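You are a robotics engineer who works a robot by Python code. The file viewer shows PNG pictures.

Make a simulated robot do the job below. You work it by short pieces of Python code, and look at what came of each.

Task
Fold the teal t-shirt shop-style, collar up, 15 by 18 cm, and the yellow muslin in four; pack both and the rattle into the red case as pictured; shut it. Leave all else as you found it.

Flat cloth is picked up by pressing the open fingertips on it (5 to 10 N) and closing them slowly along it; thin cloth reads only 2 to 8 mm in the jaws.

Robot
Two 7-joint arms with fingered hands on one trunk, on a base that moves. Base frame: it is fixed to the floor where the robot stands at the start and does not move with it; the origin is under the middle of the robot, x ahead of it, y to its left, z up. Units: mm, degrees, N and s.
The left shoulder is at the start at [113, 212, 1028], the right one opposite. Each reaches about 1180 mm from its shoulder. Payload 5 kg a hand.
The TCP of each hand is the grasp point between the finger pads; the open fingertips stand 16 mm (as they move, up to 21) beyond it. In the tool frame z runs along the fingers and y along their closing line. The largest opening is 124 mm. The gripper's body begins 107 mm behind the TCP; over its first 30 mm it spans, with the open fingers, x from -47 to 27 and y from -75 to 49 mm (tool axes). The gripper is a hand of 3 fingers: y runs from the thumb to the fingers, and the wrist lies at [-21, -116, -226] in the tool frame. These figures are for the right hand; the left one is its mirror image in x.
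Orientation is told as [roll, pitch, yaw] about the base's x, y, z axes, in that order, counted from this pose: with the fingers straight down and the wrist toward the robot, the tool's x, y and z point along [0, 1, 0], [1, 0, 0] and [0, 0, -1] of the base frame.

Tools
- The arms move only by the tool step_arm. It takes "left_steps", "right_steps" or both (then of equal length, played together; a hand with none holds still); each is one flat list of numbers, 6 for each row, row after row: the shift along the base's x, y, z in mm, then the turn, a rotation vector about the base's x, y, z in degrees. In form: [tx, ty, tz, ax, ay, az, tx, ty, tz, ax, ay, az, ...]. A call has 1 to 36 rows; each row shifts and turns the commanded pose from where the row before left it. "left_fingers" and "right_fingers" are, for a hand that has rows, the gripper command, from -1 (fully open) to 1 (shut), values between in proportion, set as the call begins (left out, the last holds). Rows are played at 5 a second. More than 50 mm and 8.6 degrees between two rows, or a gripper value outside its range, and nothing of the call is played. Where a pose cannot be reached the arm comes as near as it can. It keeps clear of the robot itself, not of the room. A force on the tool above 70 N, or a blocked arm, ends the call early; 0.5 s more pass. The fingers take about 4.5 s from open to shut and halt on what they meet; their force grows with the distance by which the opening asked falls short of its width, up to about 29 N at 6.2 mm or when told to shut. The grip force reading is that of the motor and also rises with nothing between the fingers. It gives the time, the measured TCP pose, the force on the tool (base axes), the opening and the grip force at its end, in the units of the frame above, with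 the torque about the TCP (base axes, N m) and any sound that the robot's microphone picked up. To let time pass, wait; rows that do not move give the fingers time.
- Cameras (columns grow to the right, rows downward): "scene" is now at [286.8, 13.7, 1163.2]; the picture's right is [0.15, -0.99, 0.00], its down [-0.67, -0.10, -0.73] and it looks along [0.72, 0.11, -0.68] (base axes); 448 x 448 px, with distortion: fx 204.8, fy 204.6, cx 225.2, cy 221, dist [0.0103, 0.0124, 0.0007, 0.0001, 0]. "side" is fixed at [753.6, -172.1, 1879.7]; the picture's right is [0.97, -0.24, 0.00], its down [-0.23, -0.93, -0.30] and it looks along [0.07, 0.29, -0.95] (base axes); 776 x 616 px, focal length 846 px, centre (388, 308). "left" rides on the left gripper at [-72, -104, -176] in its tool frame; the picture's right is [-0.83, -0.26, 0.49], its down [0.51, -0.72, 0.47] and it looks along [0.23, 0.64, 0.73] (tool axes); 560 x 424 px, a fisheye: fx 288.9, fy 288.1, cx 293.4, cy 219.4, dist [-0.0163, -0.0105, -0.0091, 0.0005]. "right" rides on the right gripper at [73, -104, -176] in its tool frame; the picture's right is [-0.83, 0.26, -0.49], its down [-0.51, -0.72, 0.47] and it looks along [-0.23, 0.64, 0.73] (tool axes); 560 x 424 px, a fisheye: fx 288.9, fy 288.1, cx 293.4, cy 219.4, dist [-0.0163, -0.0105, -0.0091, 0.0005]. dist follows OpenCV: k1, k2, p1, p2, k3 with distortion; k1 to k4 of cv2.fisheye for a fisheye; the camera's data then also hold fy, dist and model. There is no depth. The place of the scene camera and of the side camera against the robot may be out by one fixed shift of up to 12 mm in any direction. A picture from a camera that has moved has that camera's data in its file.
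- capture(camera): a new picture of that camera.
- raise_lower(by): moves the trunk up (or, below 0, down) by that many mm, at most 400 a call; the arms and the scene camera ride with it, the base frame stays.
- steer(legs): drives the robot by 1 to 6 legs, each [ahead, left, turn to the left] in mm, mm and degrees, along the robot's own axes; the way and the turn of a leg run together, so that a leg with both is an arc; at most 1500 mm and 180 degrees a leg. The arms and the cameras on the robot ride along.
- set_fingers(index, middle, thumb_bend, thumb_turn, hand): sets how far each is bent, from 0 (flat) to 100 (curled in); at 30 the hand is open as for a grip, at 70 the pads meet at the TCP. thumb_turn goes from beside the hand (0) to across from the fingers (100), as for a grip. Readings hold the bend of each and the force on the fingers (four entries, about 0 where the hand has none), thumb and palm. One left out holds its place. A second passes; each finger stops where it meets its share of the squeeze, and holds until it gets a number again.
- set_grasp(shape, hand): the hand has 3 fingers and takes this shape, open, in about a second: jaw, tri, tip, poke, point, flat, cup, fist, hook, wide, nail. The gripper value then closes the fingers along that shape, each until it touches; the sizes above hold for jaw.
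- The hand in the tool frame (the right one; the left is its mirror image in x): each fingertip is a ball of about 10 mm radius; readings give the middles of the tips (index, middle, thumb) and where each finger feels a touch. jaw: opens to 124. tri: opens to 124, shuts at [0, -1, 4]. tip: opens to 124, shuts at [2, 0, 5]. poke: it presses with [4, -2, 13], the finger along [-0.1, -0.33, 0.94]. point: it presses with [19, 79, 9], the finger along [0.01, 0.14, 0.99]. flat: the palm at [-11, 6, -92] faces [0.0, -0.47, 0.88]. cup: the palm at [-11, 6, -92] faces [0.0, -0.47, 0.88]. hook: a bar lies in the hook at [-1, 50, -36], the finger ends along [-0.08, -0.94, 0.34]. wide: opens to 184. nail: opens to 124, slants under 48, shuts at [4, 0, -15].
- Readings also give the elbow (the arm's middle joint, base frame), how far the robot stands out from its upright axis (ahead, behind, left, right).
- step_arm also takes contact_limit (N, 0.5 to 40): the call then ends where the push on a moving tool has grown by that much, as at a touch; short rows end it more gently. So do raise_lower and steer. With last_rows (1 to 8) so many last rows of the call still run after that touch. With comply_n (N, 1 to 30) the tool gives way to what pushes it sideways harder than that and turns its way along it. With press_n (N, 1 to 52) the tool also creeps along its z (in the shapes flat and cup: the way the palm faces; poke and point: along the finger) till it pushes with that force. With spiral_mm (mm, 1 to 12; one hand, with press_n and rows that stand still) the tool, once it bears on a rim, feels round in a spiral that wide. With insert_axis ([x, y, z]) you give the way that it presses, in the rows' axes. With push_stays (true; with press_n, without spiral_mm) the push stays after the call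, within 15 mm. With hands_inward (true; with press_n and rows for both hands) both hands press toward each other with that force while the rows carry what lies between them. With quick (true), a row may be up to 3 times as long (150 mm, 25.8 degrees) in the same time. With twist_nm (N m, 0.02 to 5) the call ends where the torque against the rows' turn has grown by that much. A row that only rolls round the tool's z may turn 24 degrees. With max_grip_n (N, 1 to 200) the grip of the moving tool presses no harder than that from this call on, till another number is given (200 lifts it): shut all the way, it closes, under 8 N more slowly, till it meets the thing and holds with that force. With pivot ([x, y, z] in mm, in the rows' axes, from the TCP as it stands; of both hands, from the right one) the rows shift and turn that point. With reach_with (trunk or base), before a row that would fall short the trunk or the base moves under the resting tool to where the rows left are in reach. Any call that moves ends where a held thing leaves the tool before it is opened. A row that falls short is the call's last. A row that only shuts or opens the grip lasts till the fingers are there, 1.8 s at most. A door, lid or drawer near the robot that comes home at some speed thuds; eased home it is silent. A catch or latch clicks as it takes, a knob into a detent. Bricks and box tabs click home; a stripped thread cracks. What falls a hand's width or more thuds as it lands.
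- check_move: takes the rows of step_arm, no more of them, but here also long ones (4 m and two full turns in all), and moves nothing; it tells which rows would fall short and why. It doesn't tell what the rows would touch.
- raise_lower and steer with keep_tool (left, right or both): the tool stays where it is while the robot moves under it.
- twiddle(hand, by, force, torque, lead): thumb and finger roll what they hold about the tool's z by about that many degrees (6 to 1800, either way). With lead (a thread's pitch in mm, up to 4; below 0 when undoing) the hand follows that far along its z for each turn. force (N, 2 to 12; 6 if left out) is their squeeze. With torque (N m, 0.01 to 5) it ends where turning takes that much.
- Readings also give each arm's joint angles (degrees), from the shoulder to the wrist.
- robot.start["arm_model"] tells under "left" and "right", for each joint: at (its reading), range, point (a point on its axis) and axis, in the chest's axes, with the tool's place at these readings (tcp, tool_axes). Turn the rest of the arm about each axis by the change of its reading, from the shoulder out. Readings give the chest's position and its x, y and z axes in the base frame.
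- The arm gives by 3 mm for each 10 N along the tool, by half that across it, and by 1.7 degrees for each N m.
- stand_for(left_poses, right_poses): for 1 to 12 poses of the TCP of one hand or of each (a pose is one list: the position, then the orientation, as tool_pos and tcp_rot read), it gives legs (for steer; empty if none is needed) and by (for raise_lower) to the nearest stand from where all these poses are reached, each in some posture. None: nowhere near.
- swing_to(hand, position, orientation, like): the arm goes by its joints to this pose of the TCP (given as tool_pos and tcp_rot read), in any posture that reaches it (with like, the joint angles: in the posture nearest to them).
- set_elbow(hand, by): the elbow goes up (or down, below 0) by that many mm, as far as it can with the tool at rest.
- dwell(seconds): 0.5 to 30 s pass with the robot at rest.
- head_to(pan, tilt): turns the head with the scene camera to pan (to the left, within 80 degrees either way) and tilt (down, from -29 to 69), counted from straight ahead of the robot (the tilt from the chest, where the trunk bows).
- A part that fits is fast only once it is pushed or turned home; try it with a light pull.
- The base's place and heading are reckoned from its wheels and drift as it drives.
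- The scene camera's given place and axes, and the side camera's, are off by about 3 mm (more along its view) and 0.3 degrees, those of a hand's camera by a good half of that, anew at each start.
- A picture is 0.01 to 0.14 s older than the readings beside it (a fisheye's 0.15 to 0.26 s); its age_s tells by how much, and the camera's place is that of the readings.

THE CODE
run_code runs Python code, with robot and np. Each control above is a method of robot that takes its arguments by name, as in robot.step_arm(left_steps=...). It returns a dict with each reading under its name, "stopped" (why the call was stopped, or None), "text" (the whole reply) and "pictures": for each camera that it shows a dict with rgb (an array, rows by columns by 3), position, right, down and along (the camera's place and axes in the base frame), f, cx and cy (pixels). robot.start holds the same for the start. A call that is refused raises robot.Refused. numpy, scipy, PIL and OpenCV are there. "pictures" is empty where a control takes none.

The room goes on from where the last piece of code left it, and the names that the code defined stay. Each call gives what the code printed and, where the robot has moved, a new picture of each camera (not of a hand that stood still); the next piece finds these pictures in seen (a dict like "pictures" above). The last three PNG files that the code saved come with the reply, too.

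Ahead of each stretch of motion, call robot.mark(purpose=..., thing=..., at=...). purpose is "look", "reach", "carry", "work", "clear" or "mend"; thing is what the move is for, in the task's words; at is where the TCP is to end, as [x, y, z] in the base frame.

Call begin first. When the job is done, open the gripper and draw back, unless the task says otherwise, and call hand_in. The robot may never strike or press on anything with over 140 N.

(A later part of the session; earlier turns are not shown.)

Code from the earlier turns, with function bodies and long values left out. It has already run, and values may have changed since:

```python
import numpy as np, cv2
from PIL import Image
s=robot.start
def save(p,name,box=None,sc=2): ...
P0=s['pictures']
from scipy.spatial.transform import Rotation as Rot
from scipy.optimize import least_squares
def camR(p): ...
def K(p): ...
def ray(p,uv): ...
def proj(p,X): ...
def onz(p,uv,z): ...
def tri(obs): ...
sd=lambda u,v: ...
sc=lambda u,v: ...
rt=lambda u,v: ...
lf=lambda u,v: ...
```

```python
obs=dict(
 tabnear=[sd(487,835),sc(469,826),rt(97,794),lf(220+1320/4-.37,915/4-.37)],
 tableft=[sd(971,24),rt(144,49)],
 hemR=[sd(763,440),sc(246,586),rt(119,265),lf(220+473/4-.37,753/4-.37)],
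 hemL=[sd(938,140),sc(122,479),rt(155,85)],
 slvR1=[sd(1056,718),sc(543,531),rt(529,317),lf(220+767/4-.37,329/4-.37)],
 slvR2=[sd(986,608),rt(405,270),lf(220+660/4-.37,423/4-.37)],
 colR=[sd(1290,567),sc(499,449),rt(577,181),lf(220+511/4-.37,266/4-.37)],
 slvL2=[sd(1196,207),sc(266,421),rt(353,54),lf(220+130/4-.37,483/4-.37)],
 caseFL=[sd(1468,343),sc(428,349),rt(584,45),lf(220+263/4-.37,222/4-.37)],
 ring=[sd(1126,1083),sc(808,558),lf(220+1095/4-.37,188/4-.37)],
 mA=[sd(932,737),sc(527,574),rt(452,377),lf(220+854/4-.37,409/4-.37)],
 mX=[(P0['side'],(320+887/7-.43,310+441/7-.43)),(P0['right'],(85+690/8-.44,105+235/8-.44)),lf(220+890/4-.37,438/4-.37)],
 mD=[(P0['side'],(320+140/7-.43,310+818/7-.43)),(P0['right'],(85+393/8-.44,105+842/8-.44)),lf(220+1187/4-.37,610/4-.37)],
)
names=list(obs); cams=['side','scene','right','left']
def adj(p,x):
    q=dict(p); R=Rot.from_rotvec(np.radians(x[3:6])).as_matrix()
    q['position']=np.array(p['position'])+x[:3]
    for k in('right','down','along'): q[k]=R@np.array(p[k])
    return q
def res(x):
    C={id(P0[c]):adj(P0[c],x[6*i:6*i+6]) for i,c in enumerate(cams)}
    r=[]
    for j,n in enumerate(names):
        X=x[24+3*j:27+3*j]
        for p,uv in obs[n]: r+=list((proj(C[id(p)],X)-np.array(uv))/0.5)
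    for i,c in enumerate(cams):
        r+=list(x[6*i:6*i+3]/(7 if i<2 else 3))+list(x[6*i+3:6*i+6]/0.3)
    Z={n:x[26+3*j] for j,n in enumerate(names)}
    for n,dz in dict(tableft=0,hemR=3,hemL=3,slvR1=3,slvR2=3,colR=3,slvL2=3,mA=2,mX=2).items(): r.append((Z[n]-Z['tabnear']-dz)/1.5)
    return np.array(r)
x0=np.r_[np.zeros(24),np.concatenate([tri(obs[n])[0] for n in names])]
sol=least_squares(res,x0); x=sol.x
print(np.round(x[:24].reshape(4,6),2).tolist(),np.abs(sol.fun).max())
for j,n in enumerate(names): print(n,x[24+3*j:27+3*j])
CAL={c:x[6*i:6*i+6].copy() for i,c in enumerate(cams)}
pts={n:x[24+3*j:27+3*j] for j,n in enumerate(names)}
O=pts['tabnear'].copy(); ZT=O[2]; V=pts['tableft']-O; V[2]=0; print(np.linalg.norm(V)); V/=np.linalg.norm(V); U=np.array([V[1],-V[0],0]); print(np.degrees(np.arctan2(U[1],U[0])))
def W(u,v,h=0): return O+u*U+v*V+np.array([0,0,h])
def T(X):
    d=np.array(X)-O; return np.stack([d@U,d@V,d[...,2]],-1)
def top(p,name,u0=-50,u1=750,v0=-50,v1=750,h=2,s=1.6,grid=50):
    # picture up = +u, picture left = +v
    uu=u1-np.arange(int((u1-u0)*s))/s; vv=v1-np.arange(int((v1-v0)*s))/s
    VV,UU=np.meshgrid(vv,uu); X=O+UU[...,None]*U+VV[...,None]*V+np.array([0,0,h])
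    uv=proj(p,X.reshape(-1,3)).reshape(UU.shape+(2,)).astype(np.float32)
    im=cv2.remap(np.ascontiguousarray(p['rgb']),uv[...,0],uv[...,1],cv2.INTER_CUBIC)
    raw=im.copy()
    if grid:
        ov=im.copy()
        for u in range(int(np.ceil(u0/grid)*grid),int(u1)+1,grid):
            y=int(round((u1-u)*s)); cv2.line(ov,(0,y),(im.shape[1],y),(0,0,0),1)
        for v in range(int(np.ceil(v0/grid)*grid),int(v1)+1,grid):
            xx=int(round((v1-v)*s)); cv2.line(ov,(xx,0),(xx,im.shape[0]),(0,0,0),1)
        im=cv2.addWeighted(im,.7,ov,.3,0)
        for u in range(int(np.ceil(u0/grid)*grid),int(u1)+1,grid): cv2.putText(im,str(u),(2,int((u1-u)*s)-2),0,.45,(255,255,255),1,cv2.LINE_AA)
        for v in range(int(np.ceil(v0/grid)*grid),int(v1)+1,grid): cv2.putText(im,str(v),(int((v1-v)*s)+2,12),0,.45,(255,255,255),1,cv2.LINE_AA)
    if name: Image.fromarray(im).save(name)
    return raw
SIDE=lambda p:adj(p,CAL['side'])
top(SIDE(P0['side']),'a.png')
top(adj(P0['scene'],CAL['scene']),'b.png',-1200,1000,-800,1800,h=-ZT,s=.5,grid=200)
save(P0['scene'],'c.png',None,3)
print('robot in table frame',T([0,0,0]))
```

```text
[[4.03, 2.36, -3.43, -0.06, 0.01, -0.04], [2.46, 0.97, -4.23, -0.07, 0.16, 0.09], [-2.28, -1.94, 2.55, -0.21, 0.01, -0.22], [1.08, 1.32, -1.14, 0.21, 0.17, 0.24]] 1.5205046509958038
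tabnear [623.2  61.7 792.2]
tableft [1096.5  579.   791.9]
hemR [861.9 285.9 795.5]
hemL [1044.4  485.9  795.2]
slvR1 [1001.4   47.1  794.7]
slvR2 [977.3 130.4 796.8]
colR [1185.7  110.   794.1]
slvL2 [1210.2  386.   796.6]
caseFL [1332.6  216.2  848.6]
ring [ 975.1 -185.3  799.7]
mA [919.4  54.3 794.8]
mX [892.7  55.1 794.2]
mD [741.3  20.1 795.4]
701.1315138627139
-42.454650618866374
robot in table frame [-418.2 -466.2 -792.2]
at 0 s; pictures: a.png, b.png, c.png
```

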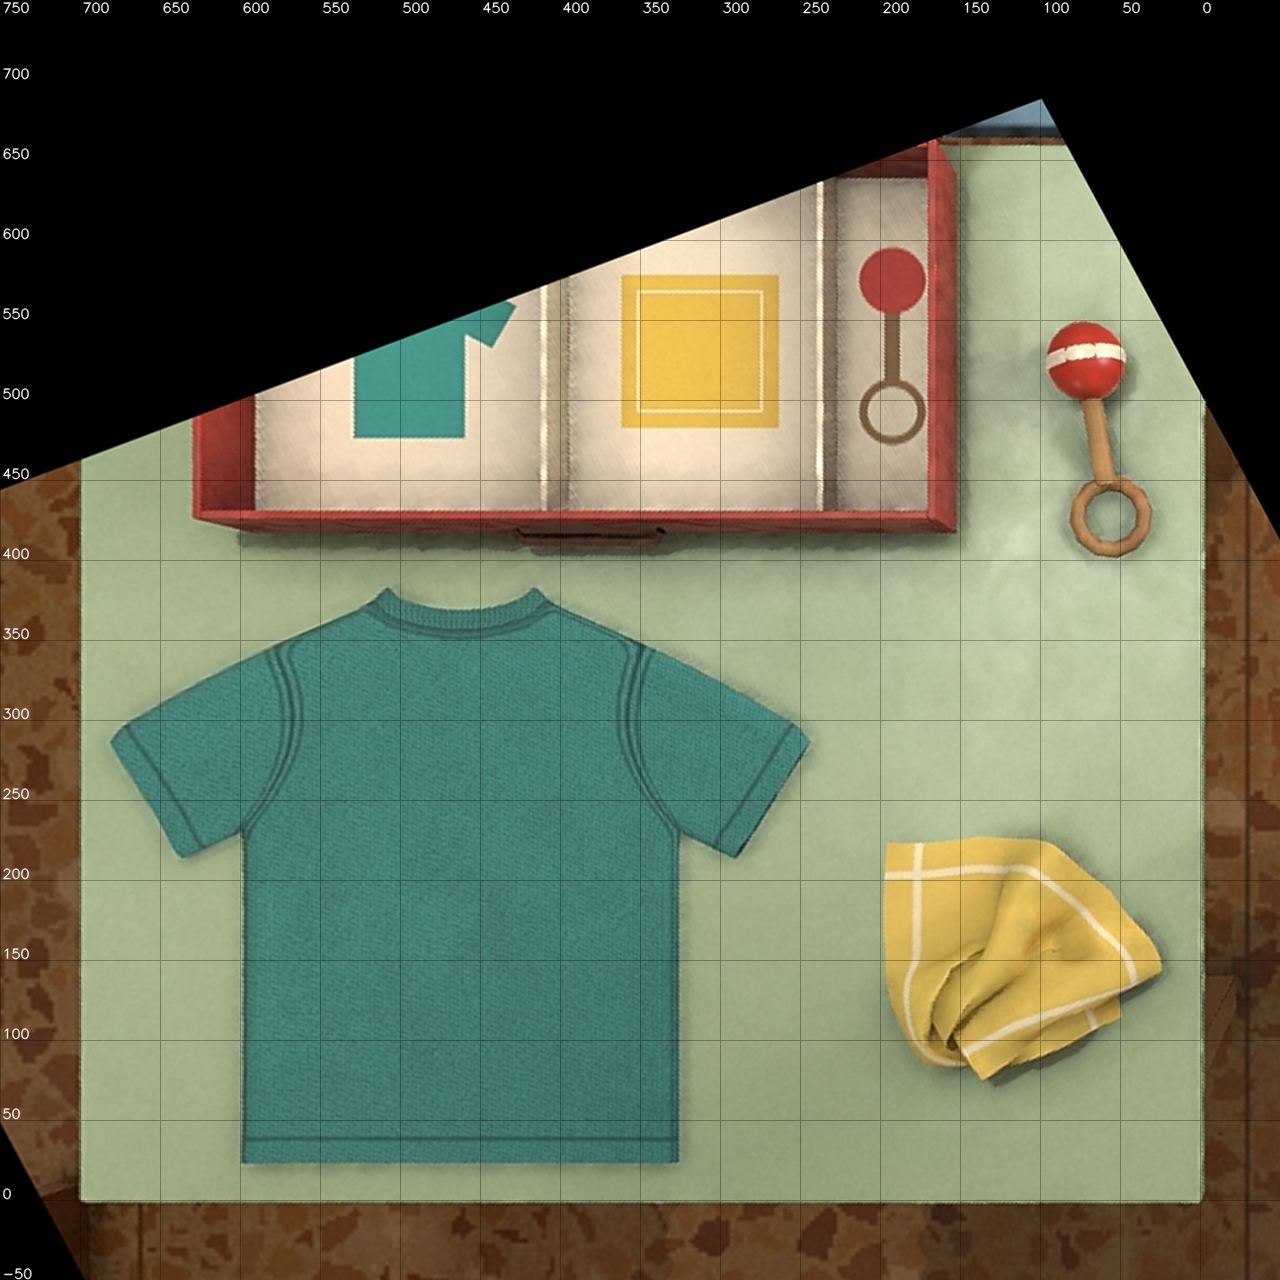

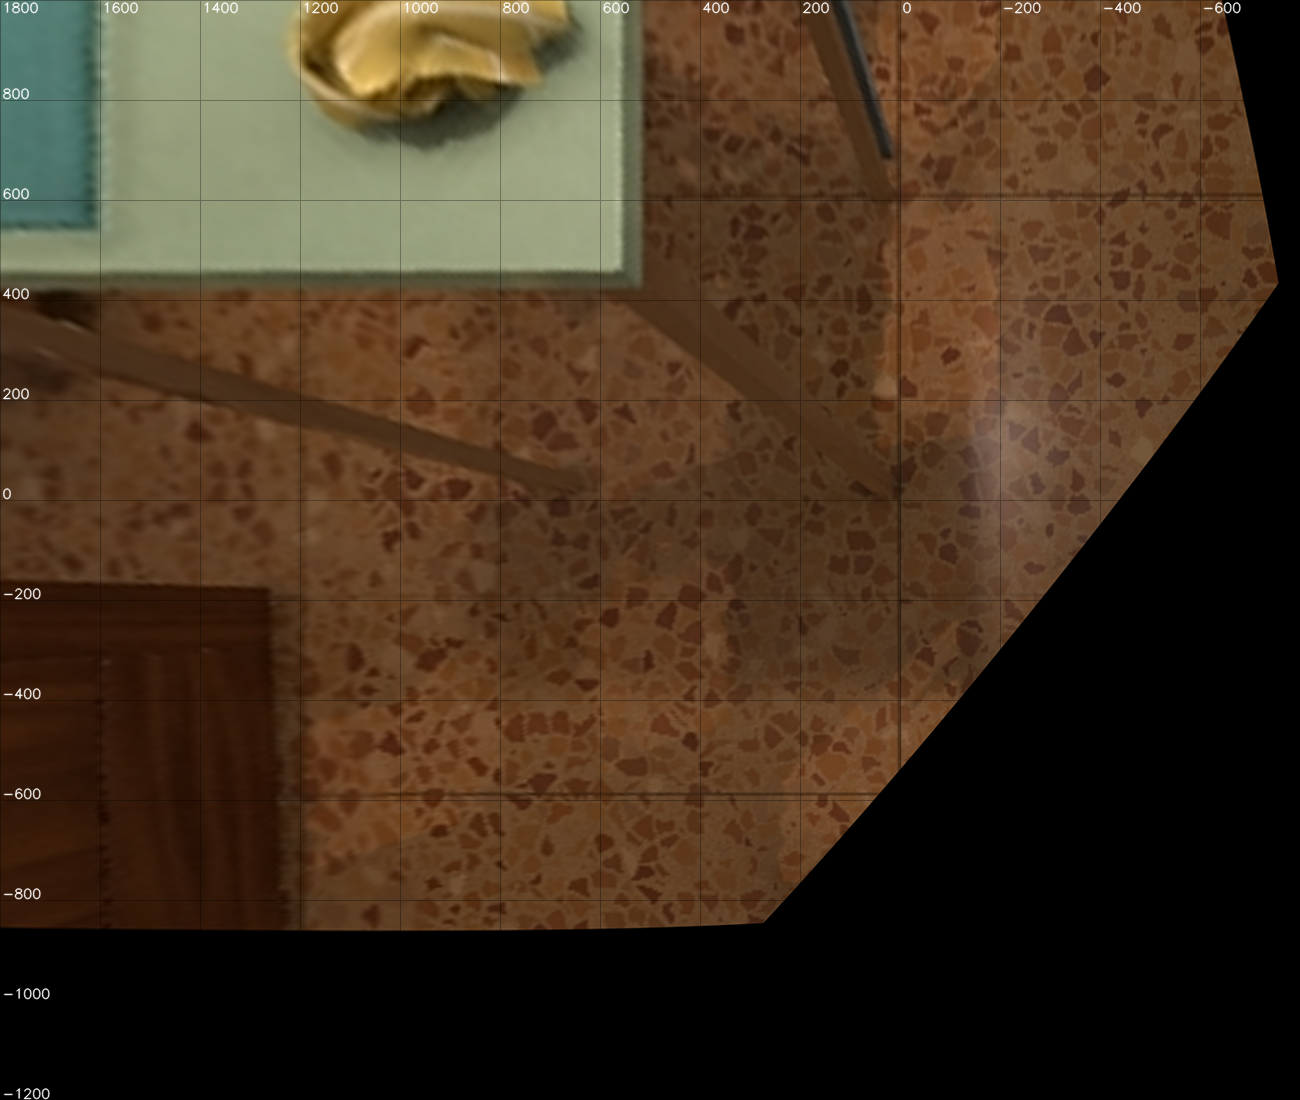

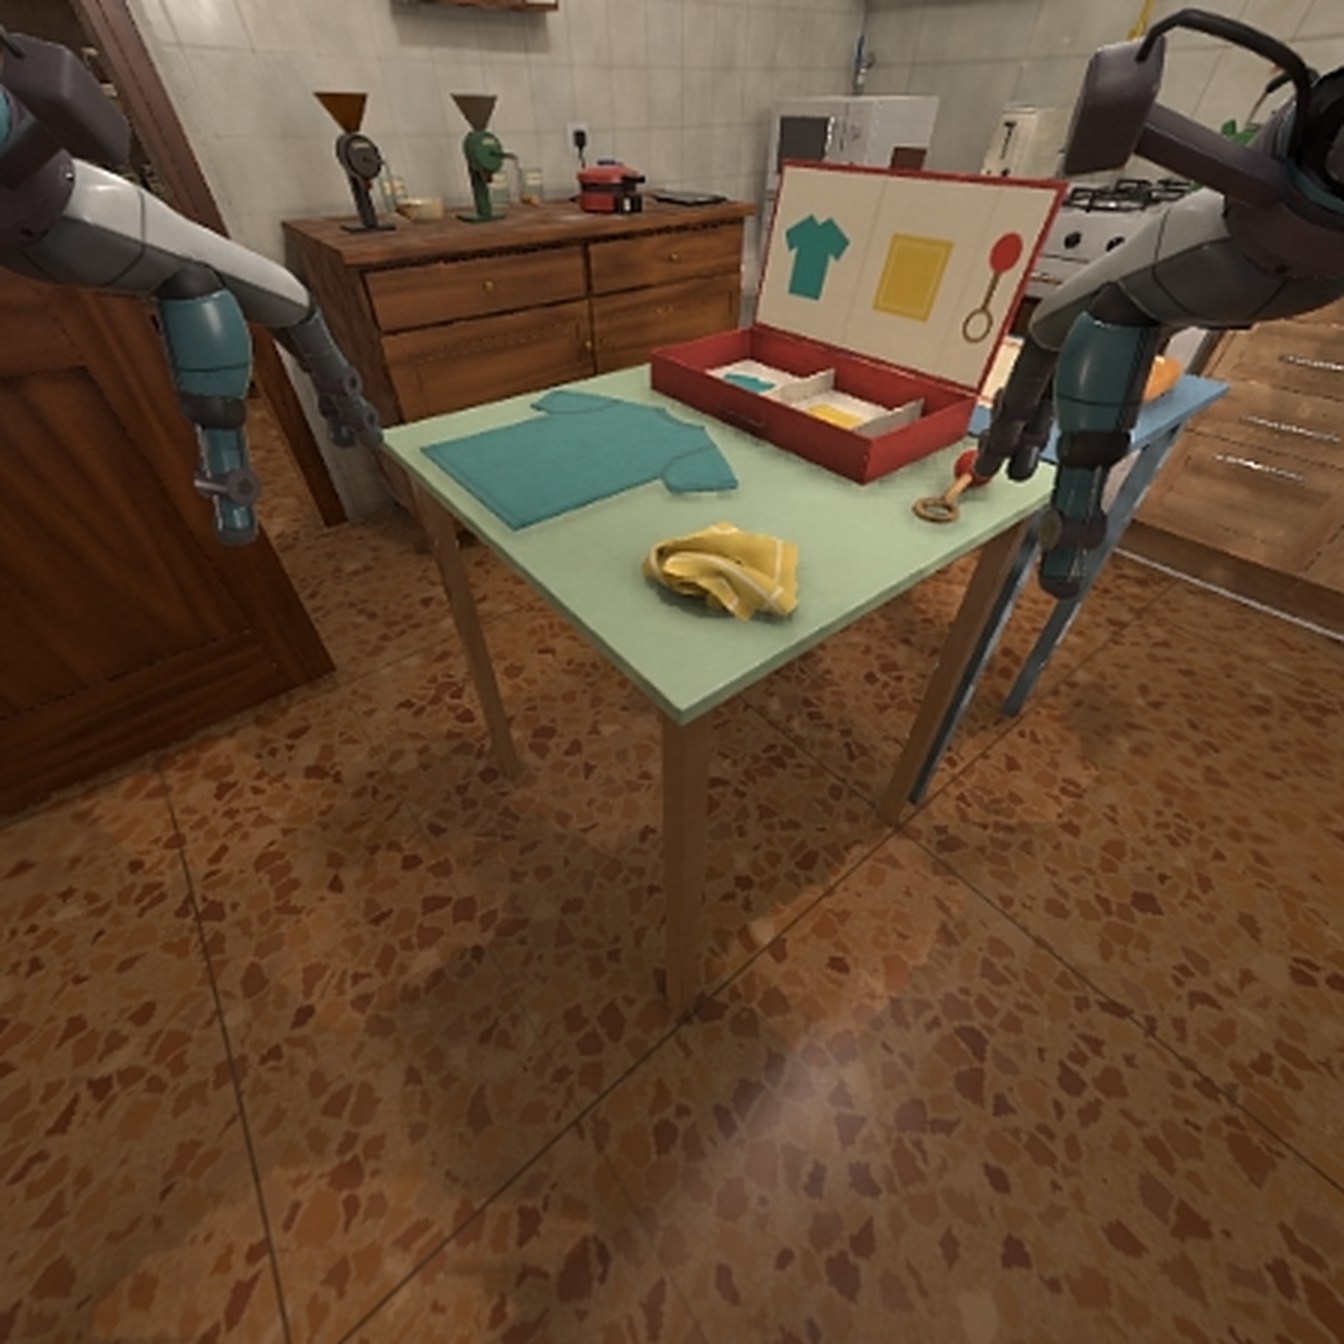

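```python
TH=np.degrees(np.arctan2(U[1],U[0]))
def pose(u,v,h,yaw): return list(map(float,np.r_[W(u,v,h),0,0,TH+yaw]))
Lp=[pose(275,262,16,-90),pose(275,662,16,-90),pose(275,390,150,-90),pose(205,180,16,-30),pose(600,500,25,-60),pose(40,280,16,0),pose(350,524,16,-30)]
Rp=[pose(40,335,16,90),pose(40,590,16,90),pose(145,42,16,30),pose(470,62,16,90),pose(530,195,25,90),pose(40,60,16,0),pose(600,320,25,30)]
r=robot.stand_for(left_poses=Lp,right_poses=Rp); print(r)
a=top(SIDE(P0['side']),None,-1200,300,-900,1400,h=-ZT,s=.5,grid=0)
top(SIDE(P0['side']),'a.png',-1200,300,-900,1400,h=-ZT,s=.5,grid=200)
top(P0['left'],'b.png',-1400,300,-900,1600,h=-ZT,s=.5,grid=200)
save(P0['left'],'c.png',None,2.5)
```

```text
{'stopped': None, 'text': 'legs: [[750.0, 525.0, 0.0], [0.0, 0.0, -30.0]]\nby: 300.0', 'legs': [[750.0, 525.0, 0.0], [0.0, 0.0, -30.0]], 'by': 300.0, 'pictures': {}}
at 0 s; pictures: scene, side, a.png, b.png, c.png
```

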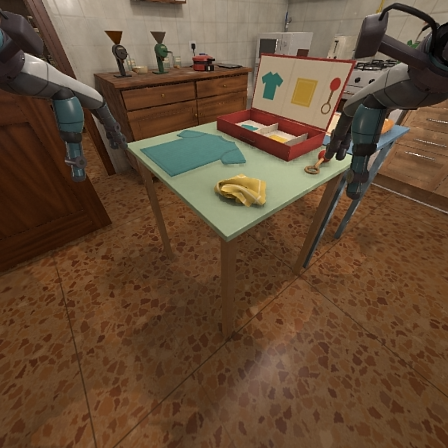

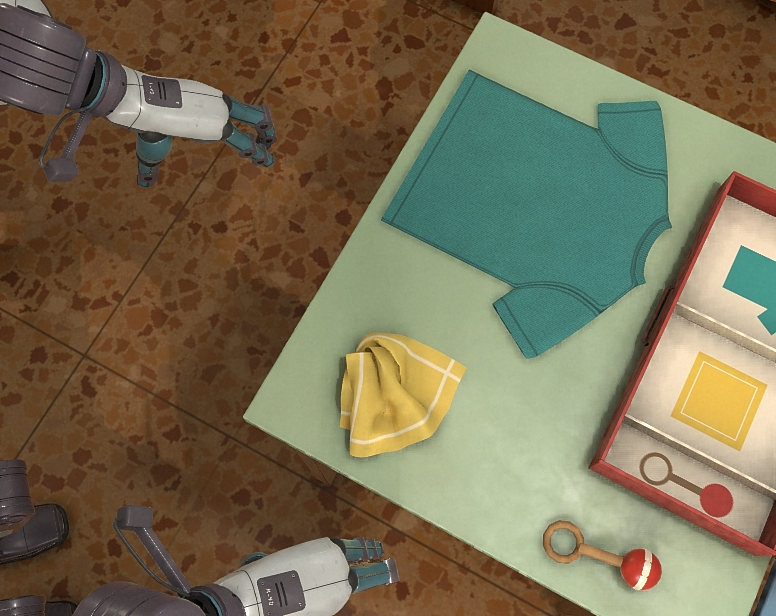

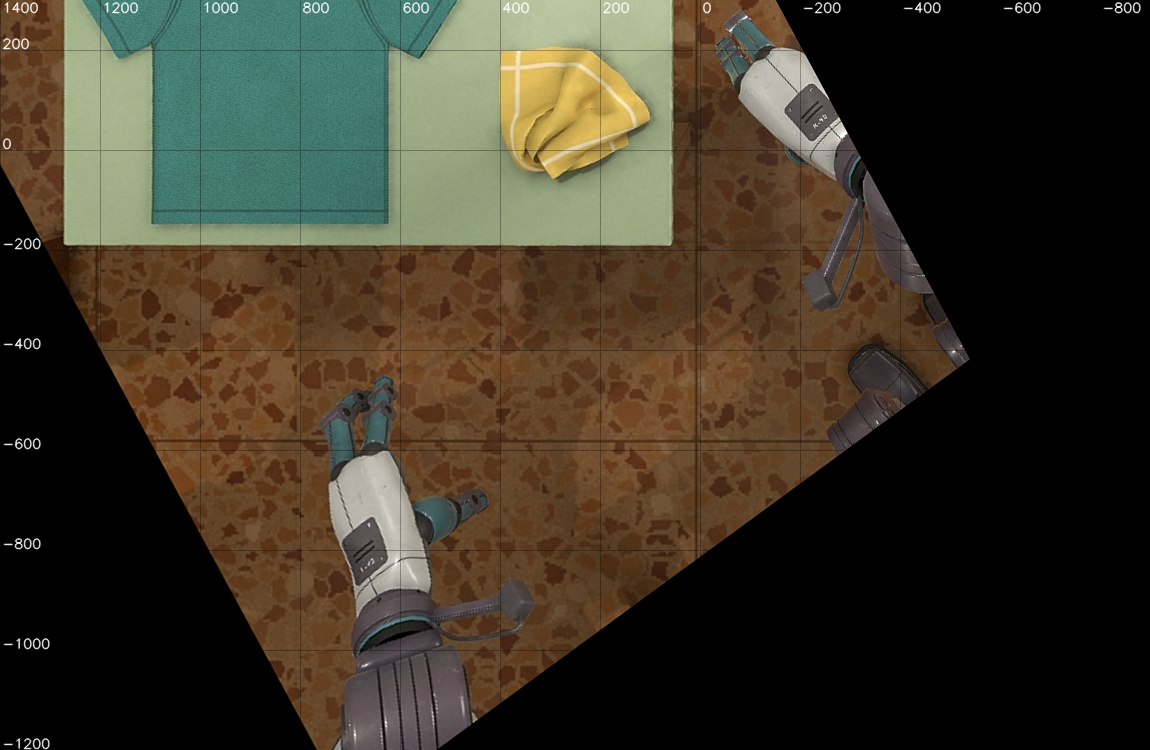

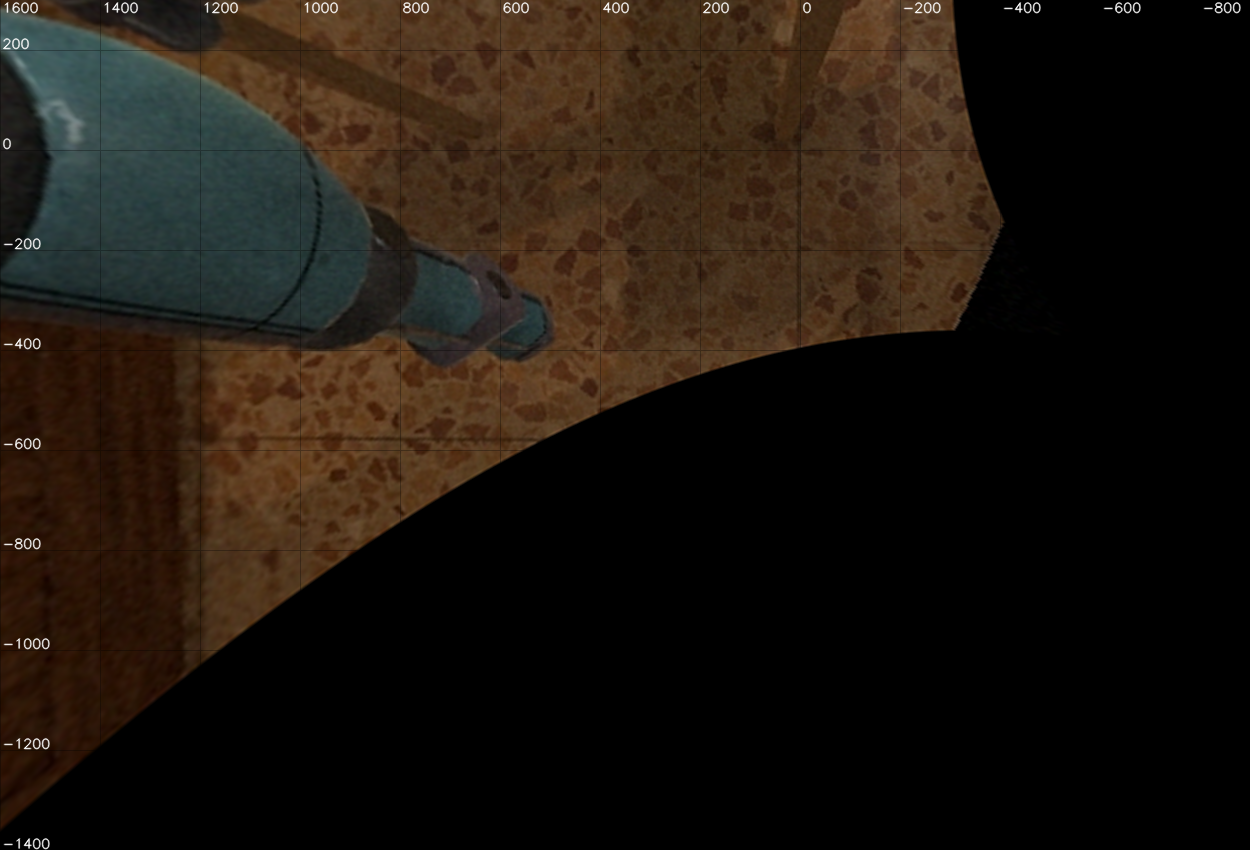

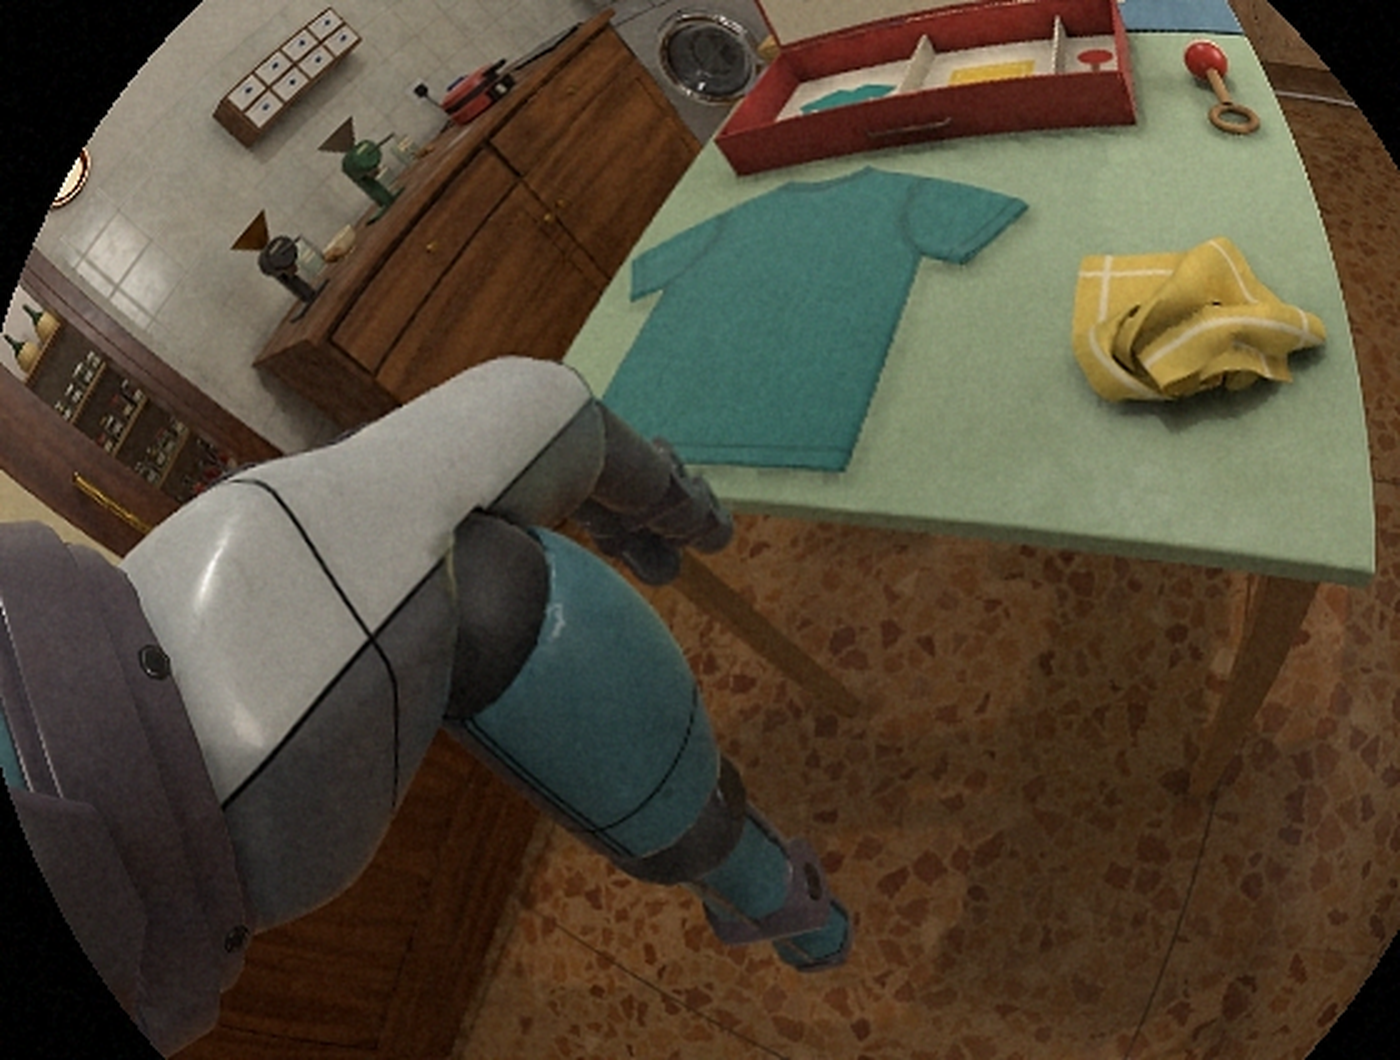

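```python
def show(r,keys=('tool_pos','tcp_rot','ft_force','gripper_width','finger_force')):
    print('t',r.get('time'),'stopped',r.get('stopped'))
    for h in('left','right'):
        if h+'_tool_pos' in r:
            rot=r[h+'_tcp_rot']
            print(' ',h,'T',T(r[h+'_tool_pos']),'rot',np.array(rot)-[0,0,TH],'F',r.get(h+'_ft_force'),'w',r.get(h+'_gripper_width'),'gf',r.get(h+'_finger_force'),'ff',r.get(h+'_finger forces'))
tgt=W(-330,400)
robot.mark(purpose='reach',thing='teal t-shirt',at=list(map(float,W(275,262,16))))
r=robot.raise_lower(by=230); print(r['text'])
x0,y0,h0=r['robot x, y, heading']
th=np.radians(TH-h0); d=Rot.from_euler('z',-h0,degrees=True).apply([tgt[0]-x0,tgt[1]-y0,0])[:2]
M=np.array([[np.sin(th),-(1-np.cos(th))],[1-np.cos(th),np.sin(th)]])/th
al=np.linalg.solve(M,d); print(tgt,d,al)
```

```text
time: 3.5
left_tool_pos: [660.5, 335.7, 1190.8]
left_tcp_rot: [-0.5, 0.1, -0.3]
left_ft_force: [-0.5, 0.0, -0.1]
left_moment: [-0.01, -0.1, 0.02]
left_gripper_width: 123.9
left_finger_force: 0.1
left_shape: jaw
left_bend: [30.0, 30.0, 30.0, 97.0]
left_finger forces: [0.0, 0.0, 0.1, 0.0, 0.1, 0.1]
left_fingertips: [[-8.7, 71.4, 4.4], [16.3, 72.5, 4.6], [-1.4, -72.2, 2.7]]
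left_joint angles: [83.1, 58.0, -25.0, 119.9, 63.3, -102.8, 39.4]
left_elbow: [311.0, 608.9, 1135.0]
right_tool_pos: [679.2, -150.1, 1189.1]
right_tcp_rot: [0.1, 0.7, 0.0]
right_ft_force: [0.3, -0.3, -0.2]
right_moment: [0.06, 0.02, 0.03]
right_gripper_width: 123.8
right_finger_force: 0.0
right_shape: jaw
right_bend: [30.0, 30.0, 30.0, 97.0]
right_finger forces: [0.1, 0.1, 0.0, 0.1, 0.0, 0.0]
right_fingertips: [[9.5, 70.6, 3.7], [-15.6, 71.2, 5.3], [0.1, -72.3, 1.9]]
right_joint angles: [98.0, 41.4, -44.9, 119.9, 57.2, -109.3, 56.8]
right_elbow: [434.1, -508.9, 1160.9]
trunk travel left (down, up): [-447.0, 116.0]
robot x, y, heading: [-0.6, -2.5, 0.0]
stands out: [770.0, 260.0, 710.0, 600.0]
chest position: [51.9, -0.0, 1261.3]
chest axes: [[0.8982, -0.0001, -0.4397], [0.0001, 1.0, -0.0001], [0.4397, 0.0001, 0.8982]]
head pan, tilt: [8.6, 43.1]
[649.8 579.6 792.2] [650.4 582.1] [404.7 796.2]
at 3 s; pictures: scene, right, left, side
```

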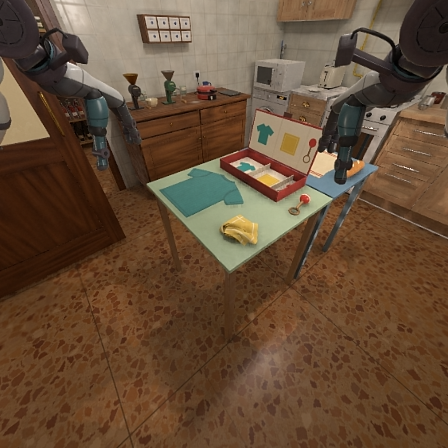

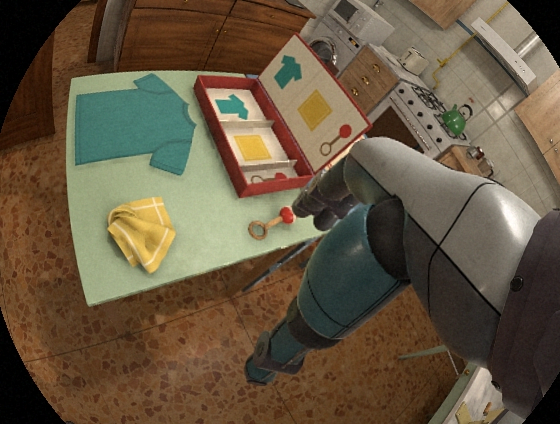

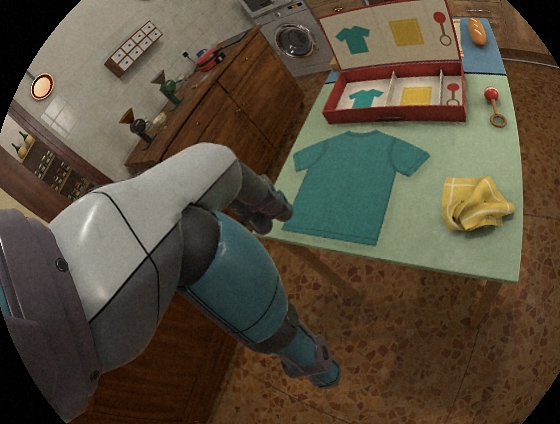

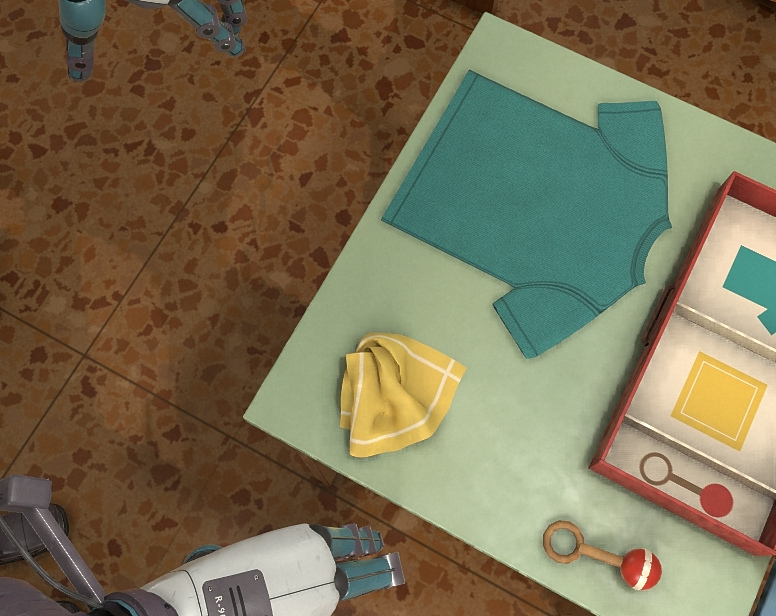

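```python
P1=dict(seen); LAST=r
AM=robot.start['arm_model']
R0=np.array([[0,1,0],[1,0,0],[0,0,-1]],float).T  # columns: tool axes at zero rpy
def Rtool(rpy): return Rot.from_euler('xyz',rpy,degrees=True).as_matrix()@R0
def fk(h,q):
    m=AM[h]; R=np.eye(3); t=np.zeros(3); P=[]
    for i in range(7):
        a=np.array(m['axis'][i]); a=a/np.linalg.norm(a); p=np.array(m['point'][i])
        P.append(R@p+t)
        Ri=Rot.from_rotvec(a*np.radians(q[i]-m['at'][i])).as_matrix()
        t=t+R@(p-Ri@p); R=R@Ri
    return R@np.array(m['tcp'])+t, R@np.array(m['tool_axes']).T, np.array(P)
CR=np.array(r['chest axes']).T; CP=np.array(r['chest position'])
p,R,P=fk('right',r['right_joint angles']); print(CR@p+CP, r['right_tool_pos'], CR@P[3]+CP)
def ik(h,pos,R,CP,CR,q0=None,tries=4):
    pc=CR.T@(np.array(pos)-CP); Rc=CR.T@R; rg=np.array(AM[h]['range']); mid=rg.mean(1); hw=(rg[:,1]-rg[:,0])/2
    def f(q):
        p,Rr,P=fk(h,q)
        return np.r_[p-pc,Rot.from_matrix(Rr@Rc.T).as_rotvec()*300,((q-mid)/hw)**3*1.0]
    best=None; rs=np.random.RandomState(0)
    for k in range(tries):
        q=np.array(q0 if q0 is not None else AM[h]['at'],float)+(rs.randn(7)*25 if k else 0); q=np.clip(q,rg[:,0]+1,rg[:,1]-1)
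        s=least_squares(f,q,bounds=(rg[:,0],rg[:,1]),max_nfev=60)
        if best is None or s.cost<best.cost: best=s
        if np.linalg.norm(best.fun[:6])<1: break
    q=best.x; return q,np.linalg.norm(best.fun[:6]),np.min(np.minimum(q-rg[:,0],rg[:,1]-q)),CR@fk(h,q)[2][3]+CP
Rz=Rot.from_euler('z',TH,degrees=True).as_matrix()
for su in(-330,-390):
    cp=W(su,400,-ZT)+Rz@CP; cr=Rz@CR; print('stand',su)
    for h,L in(('left',Lp+[pose(40,335,16,-90),pose(40,590,16,-90)]),('right',Rp+[pose(275,262,16,90),pose(275,662,16,90)])):
        for ps in L:
            q,e,mg,el=ik(h,ps[:3],Rtool(ps[3:]),cp,cr,r[h+'_joint angles'],2)
            print(h,T(ps[:3]),round(ps[5]-TH),'err',round(e,1),'marg',round(mg),np.round(q),T(el))
```

```text
[ 678.9 -149.9 1189. ] [679.2, -150.1, 1189.1] [ 434.8 -509.2 1160.1]
stand -330
left [275. 262.  16.] -90 err 0.0 marg 43 [ 79.  24. -70. 101.  72. -64. -24.] [106.2 775.5 197.3]
left [275. 662.  16.] -90 err 0.0 marg 39 [ 68.  61. -56. 105.  99. -65. -61.] [ -73.7 1017.5  285. ]
left [275. 390. 150.] -90 err 0.0 marg 32 [ 90.  40. -69. 112.  88. -67. -25.] [ 95.  894.  304.1]
left [205. 180.  16.] -30 err 0.0 marg 30 [ 87.  15. -91. 114.  26. -81.  70.] [150.6 697.9 227.7]
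left [600. 500.  25.] -60 err 0.0 marg 46 [ 88.  23. -57.  56.  80. -61. -41.] [147.2 770.  262.3]
left [ 40. 280.  16.] 0 err 0.0 marg 7 [  26.    5.  -61.  135.  -31. -108.   45.] [-242.8  618.3  -19.1]
left [350. 524.  16.] -30 err 0.0 marg 30 [ 74.  50. -66. 114.  44. -59.  33.] [ -2.9 956.7 248.2]
left [ 40. 335.  16.] -90 err 0.0 marg 9 [ 62.  37. -69. 135.  53. -69.  -7.] [-15.7 875.9 143. ]
left [ 40. 590.  16.] -90 err 0.0 marg 6 [ 46.  74. -51. 138.  81. -51. -40.] [-185.8 1064.8  321.3]
right [ 40. 335.  16.] 90 err 0.0 marg 5 [ 61.  58. -67. 139.  64. -58. -18.] [ -85.  -198.9  237.6]
right [ 40. 590.  16.] 90 err 0.0 marg 18 [ 73.  22. -82. 126.  48. -68.   6.] [ 76.1  40.7 151.5]
right [145.  42.  16.] 30 err 0.0 marg 12 [ 27.  93. -37. 132.  45. -28.  33.] [-231.6 -290.6  461.2]
right [470.  62.  16.] 90 err 0.0 marg 37 [ 85.  45. -60.  64. 104. -78. -81.] [  56.9 -127.2  286.8]
right [530. 195.  25.] 90 err 0.0 marg 38 [ 89.  32. -62.  56. 100. -77. -76.] [125.  -36.3 283.1]
right [40. 60. 16.] 0 err 28.0 marg 0 [ 16.  98. -42. 144.   1. -46.  96.] [-225.5 -288.5  500.3]
right [600. 320.  25.] 30 err 0.0 marg 49 [ 86.  26. -63.  69.  56. -55.   7.] [134.5   9.4 254.3]
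right [275. 262.  16.] 90 err 0.0 marg 36 [ 74.  52. -64. 108.  91. -62. -47.] [ -12.3 -170.9  261. ]
right [275. 662.  16.] 90 err 0.0 marg 35 [ 86.  12. -79.  91.  71. -59. -17.] [154.3 126.9 226.5]
stand -390
left [275. 262.  16.] -90 err 0.0 marg 45 [ 82.  22. -70.  91.  77. -63. -31.] [ 66.9 756.  216.3]
left [275. 662.  16.] -90 err 0.0 marg 47 [ 74.  56. -58.  95. 100. -68. -64.] [-90.2 991.2 277.8]
left [275. 390. 150.] -90 err 0.0 marg 41 [ 93.  37. -70. 103.  92. -67. -31.] [ 55.4 872.7 315.3]
left [205. 180.  16.] -30 err 0.0 marg 37 [ 87.  15. -87. 107.  29. -76.  64.] [ 92.  698.7 230.6]
left [600. 500.  25.] -60 err 0.0 marg 29 [ 94.  12. -54.  31.  82. -62. -55.] [126.6 684.2 300.9]
left [ 40. 280.  16.] 0 err 0.0 marg 7 [  88.   16. -102.  131.   23. -108.  109.] [ 91.8 711.5 235.5]
left [350. 524.  16.] -30 err 0.0 marg 39 [ 76.  45. -64. 105.  47. -58.  26.] [-36.5 929.2 239.1]
left [ 40. 335.  16.] -90 err 0.0 marg 16 [ 68.  38. -71. 128.  60. -65. -11.] [-41.8 876.2 172.6]
left [ 40. 590.  16.] -90 err 0.0 marg 13 [ 50.  69. -49. 131.  85. -57. -43.] [-216.8 1047.5  288.3]
right [ 40. 335.  16.] 90 err 0.0 marg 12 [ 67.  55. -68. 132.  71. -58. -23.] [-115.4 -187.   242.6]
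right [ 40. 590.  16.] 90 err 0.0 marg 24 [ 77.  23. -81. 120.  55. -64.   1.] [ 36.3  36.6 177.2]
right [145.  42.  16.] 30 err 0.0 marg 19 [ 38.  84. -40. 125.  56. -36.  19.] [-277.3 -284.8  392.8]
right [470.  62.  16.] 90 err 0.0 marg 34 [ 91.  36. -64.  46. 106. -81. -89.] [ 53.1 -69.4 303.9]
right [530. 195.  25.] 90 err 0.0 marg 31 [ 94.  20. -58.  33.  96. -81. -87.] [113.   50.1 307.2]
right [40. 60. 16.] 0 err 0.0 marg 1 [ 24.  91. -40. 143.  14. -53.  82.] [-293.3 -290.4  443.3]
right [600. 320.  25.] 30 err 0.0 marg 41 [ 90.  18. -60.  52.  60. -53.  -4.] [103.7  69.1 269.8]
right [275. 262.  16.] 90 err 0.0 marg 46 [ 78.  48. -64.  98.  93. -65. -51.] [ -38.5 -143.3  258.2]
right [275. 662.  16.] 90 err 0.0 marg 32 [ 88.   9. -78.  81.  76. -58. -26.] [103.9 147.2 239.8]
at 3 s; pictures: none, as the robot has not moved
```

```python
tgt=W(-370,390)
d=np.array([tgt[0]-x0,tgt[1]-y0]); al=np.linalg.solve(M,d)
r=robot.steer(legs=[[float(al[0]),float(al[1]),float(TH)]]); print(tgt); print(r['text']); LAST=r
```

```text
[613.5 599.2 792.2]
time: 10.7
left_tool_pos: [1324.1, 404.4, 1191.9]
left_tcp_rot: [-0.5, 0.0, -43.1]
left_ft_force: [0.0, 0.3, -0.8]
left_moment: [-0.1, -0.03, -0.01]
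left_gripper_width: 123.9
left_finger_force: 0.0
left_shape: jaw
left_bend: [30.0, 30.0, 30.0, 97.0]
left_finger forces: [0.0, 0.1, 0.0, 0.0, 0.0, 0.0]
left_fingertips: [[-8.7, 71.4, 4.4], [16.3, 72.5, 4.6], [-1.4, -72.2, 2.7]]
left_joint angles: [83.2, 58.0, -25.0, 119.9, 63.4, -102.8, 39.5]
left_elbow: [1254.0, 842.0, 1136.1]
right_tool_pos: [1008.0, 35.1, 1191.1]
right_tcp_rot: [0.1, 0.6, -42.8]
right_ft_force: [0.0, -0.2, 0.0]
right_moment: [0.03, 0.0, 0.02]
right_gripper_width: 123.8
right_finger_force: 0.0
right_shape: jaw
right_bend: [30.0, 30.0, 30.0, 97.0]
right_finger forces: [0.1, 0.0, 0.0, 0.0, 0.0, 0.1]
right_fingertips: [[9.5, 70.6, 3.7], [-15.6, 71.2, 5.3], [0.1, -72.3, 1.9]]
right_joint angles: [98.1, 41.4, -44.9, 119.9, 57.2, -109.4, 56.9]
right_elbow: [585.0, -63.3, 1162.0]
trunk travel left (down, up): [-446.0, 117.0]
robot x, y, heading: [613.0, 604.3, -42.4]
stands out: [770.0, 260.0, 710.0, 600.0]
chest position: [649.8, 571.4, 1261.6]
chest axes: [[0.6595, -0.6105, -0.4387], [0.6791, 0.734, -0.0006], [0.3223, -0.2975, 0.8986]]
head pan, tilt: [8.6, 43.0]
at 11 s; pictures: scene, right, left, side
```

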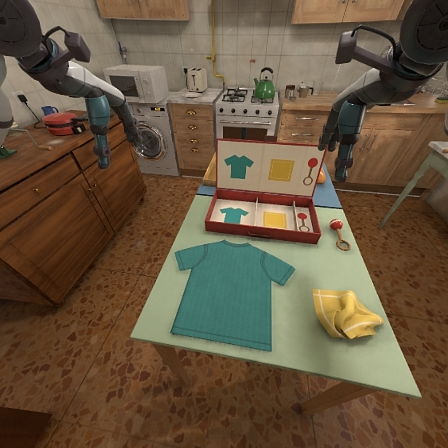

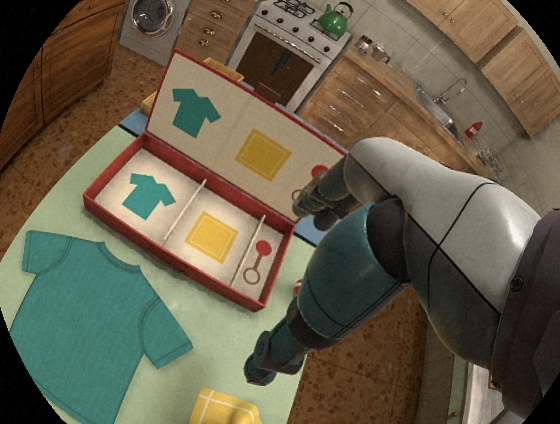

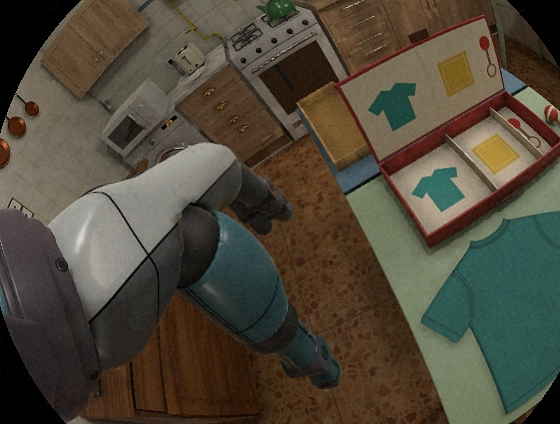

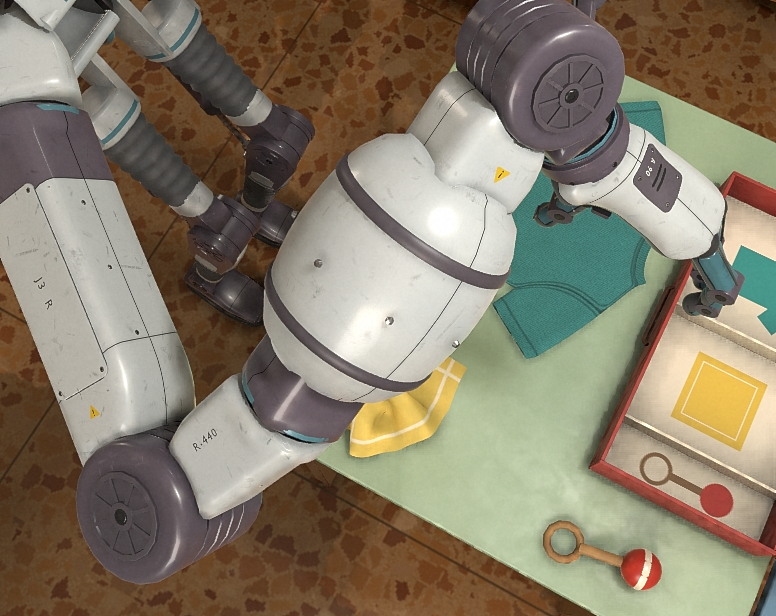

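```python
P2=dict(seen)
top(P2['right'],'a.png')
top(P2['left'],'b.png')
top(P2['scene'],'c.png')
for k in P2: print(k,T(P2[k]['position']))
```

```text
scene [-154.3  406.8  612.8]
right [199.8 312.7 577.4]
left [181.1 656.2 577.2]
side [ 254.   -84.6 1087.5]
at 11 s; pictures: a.png, b.png, c.png
```

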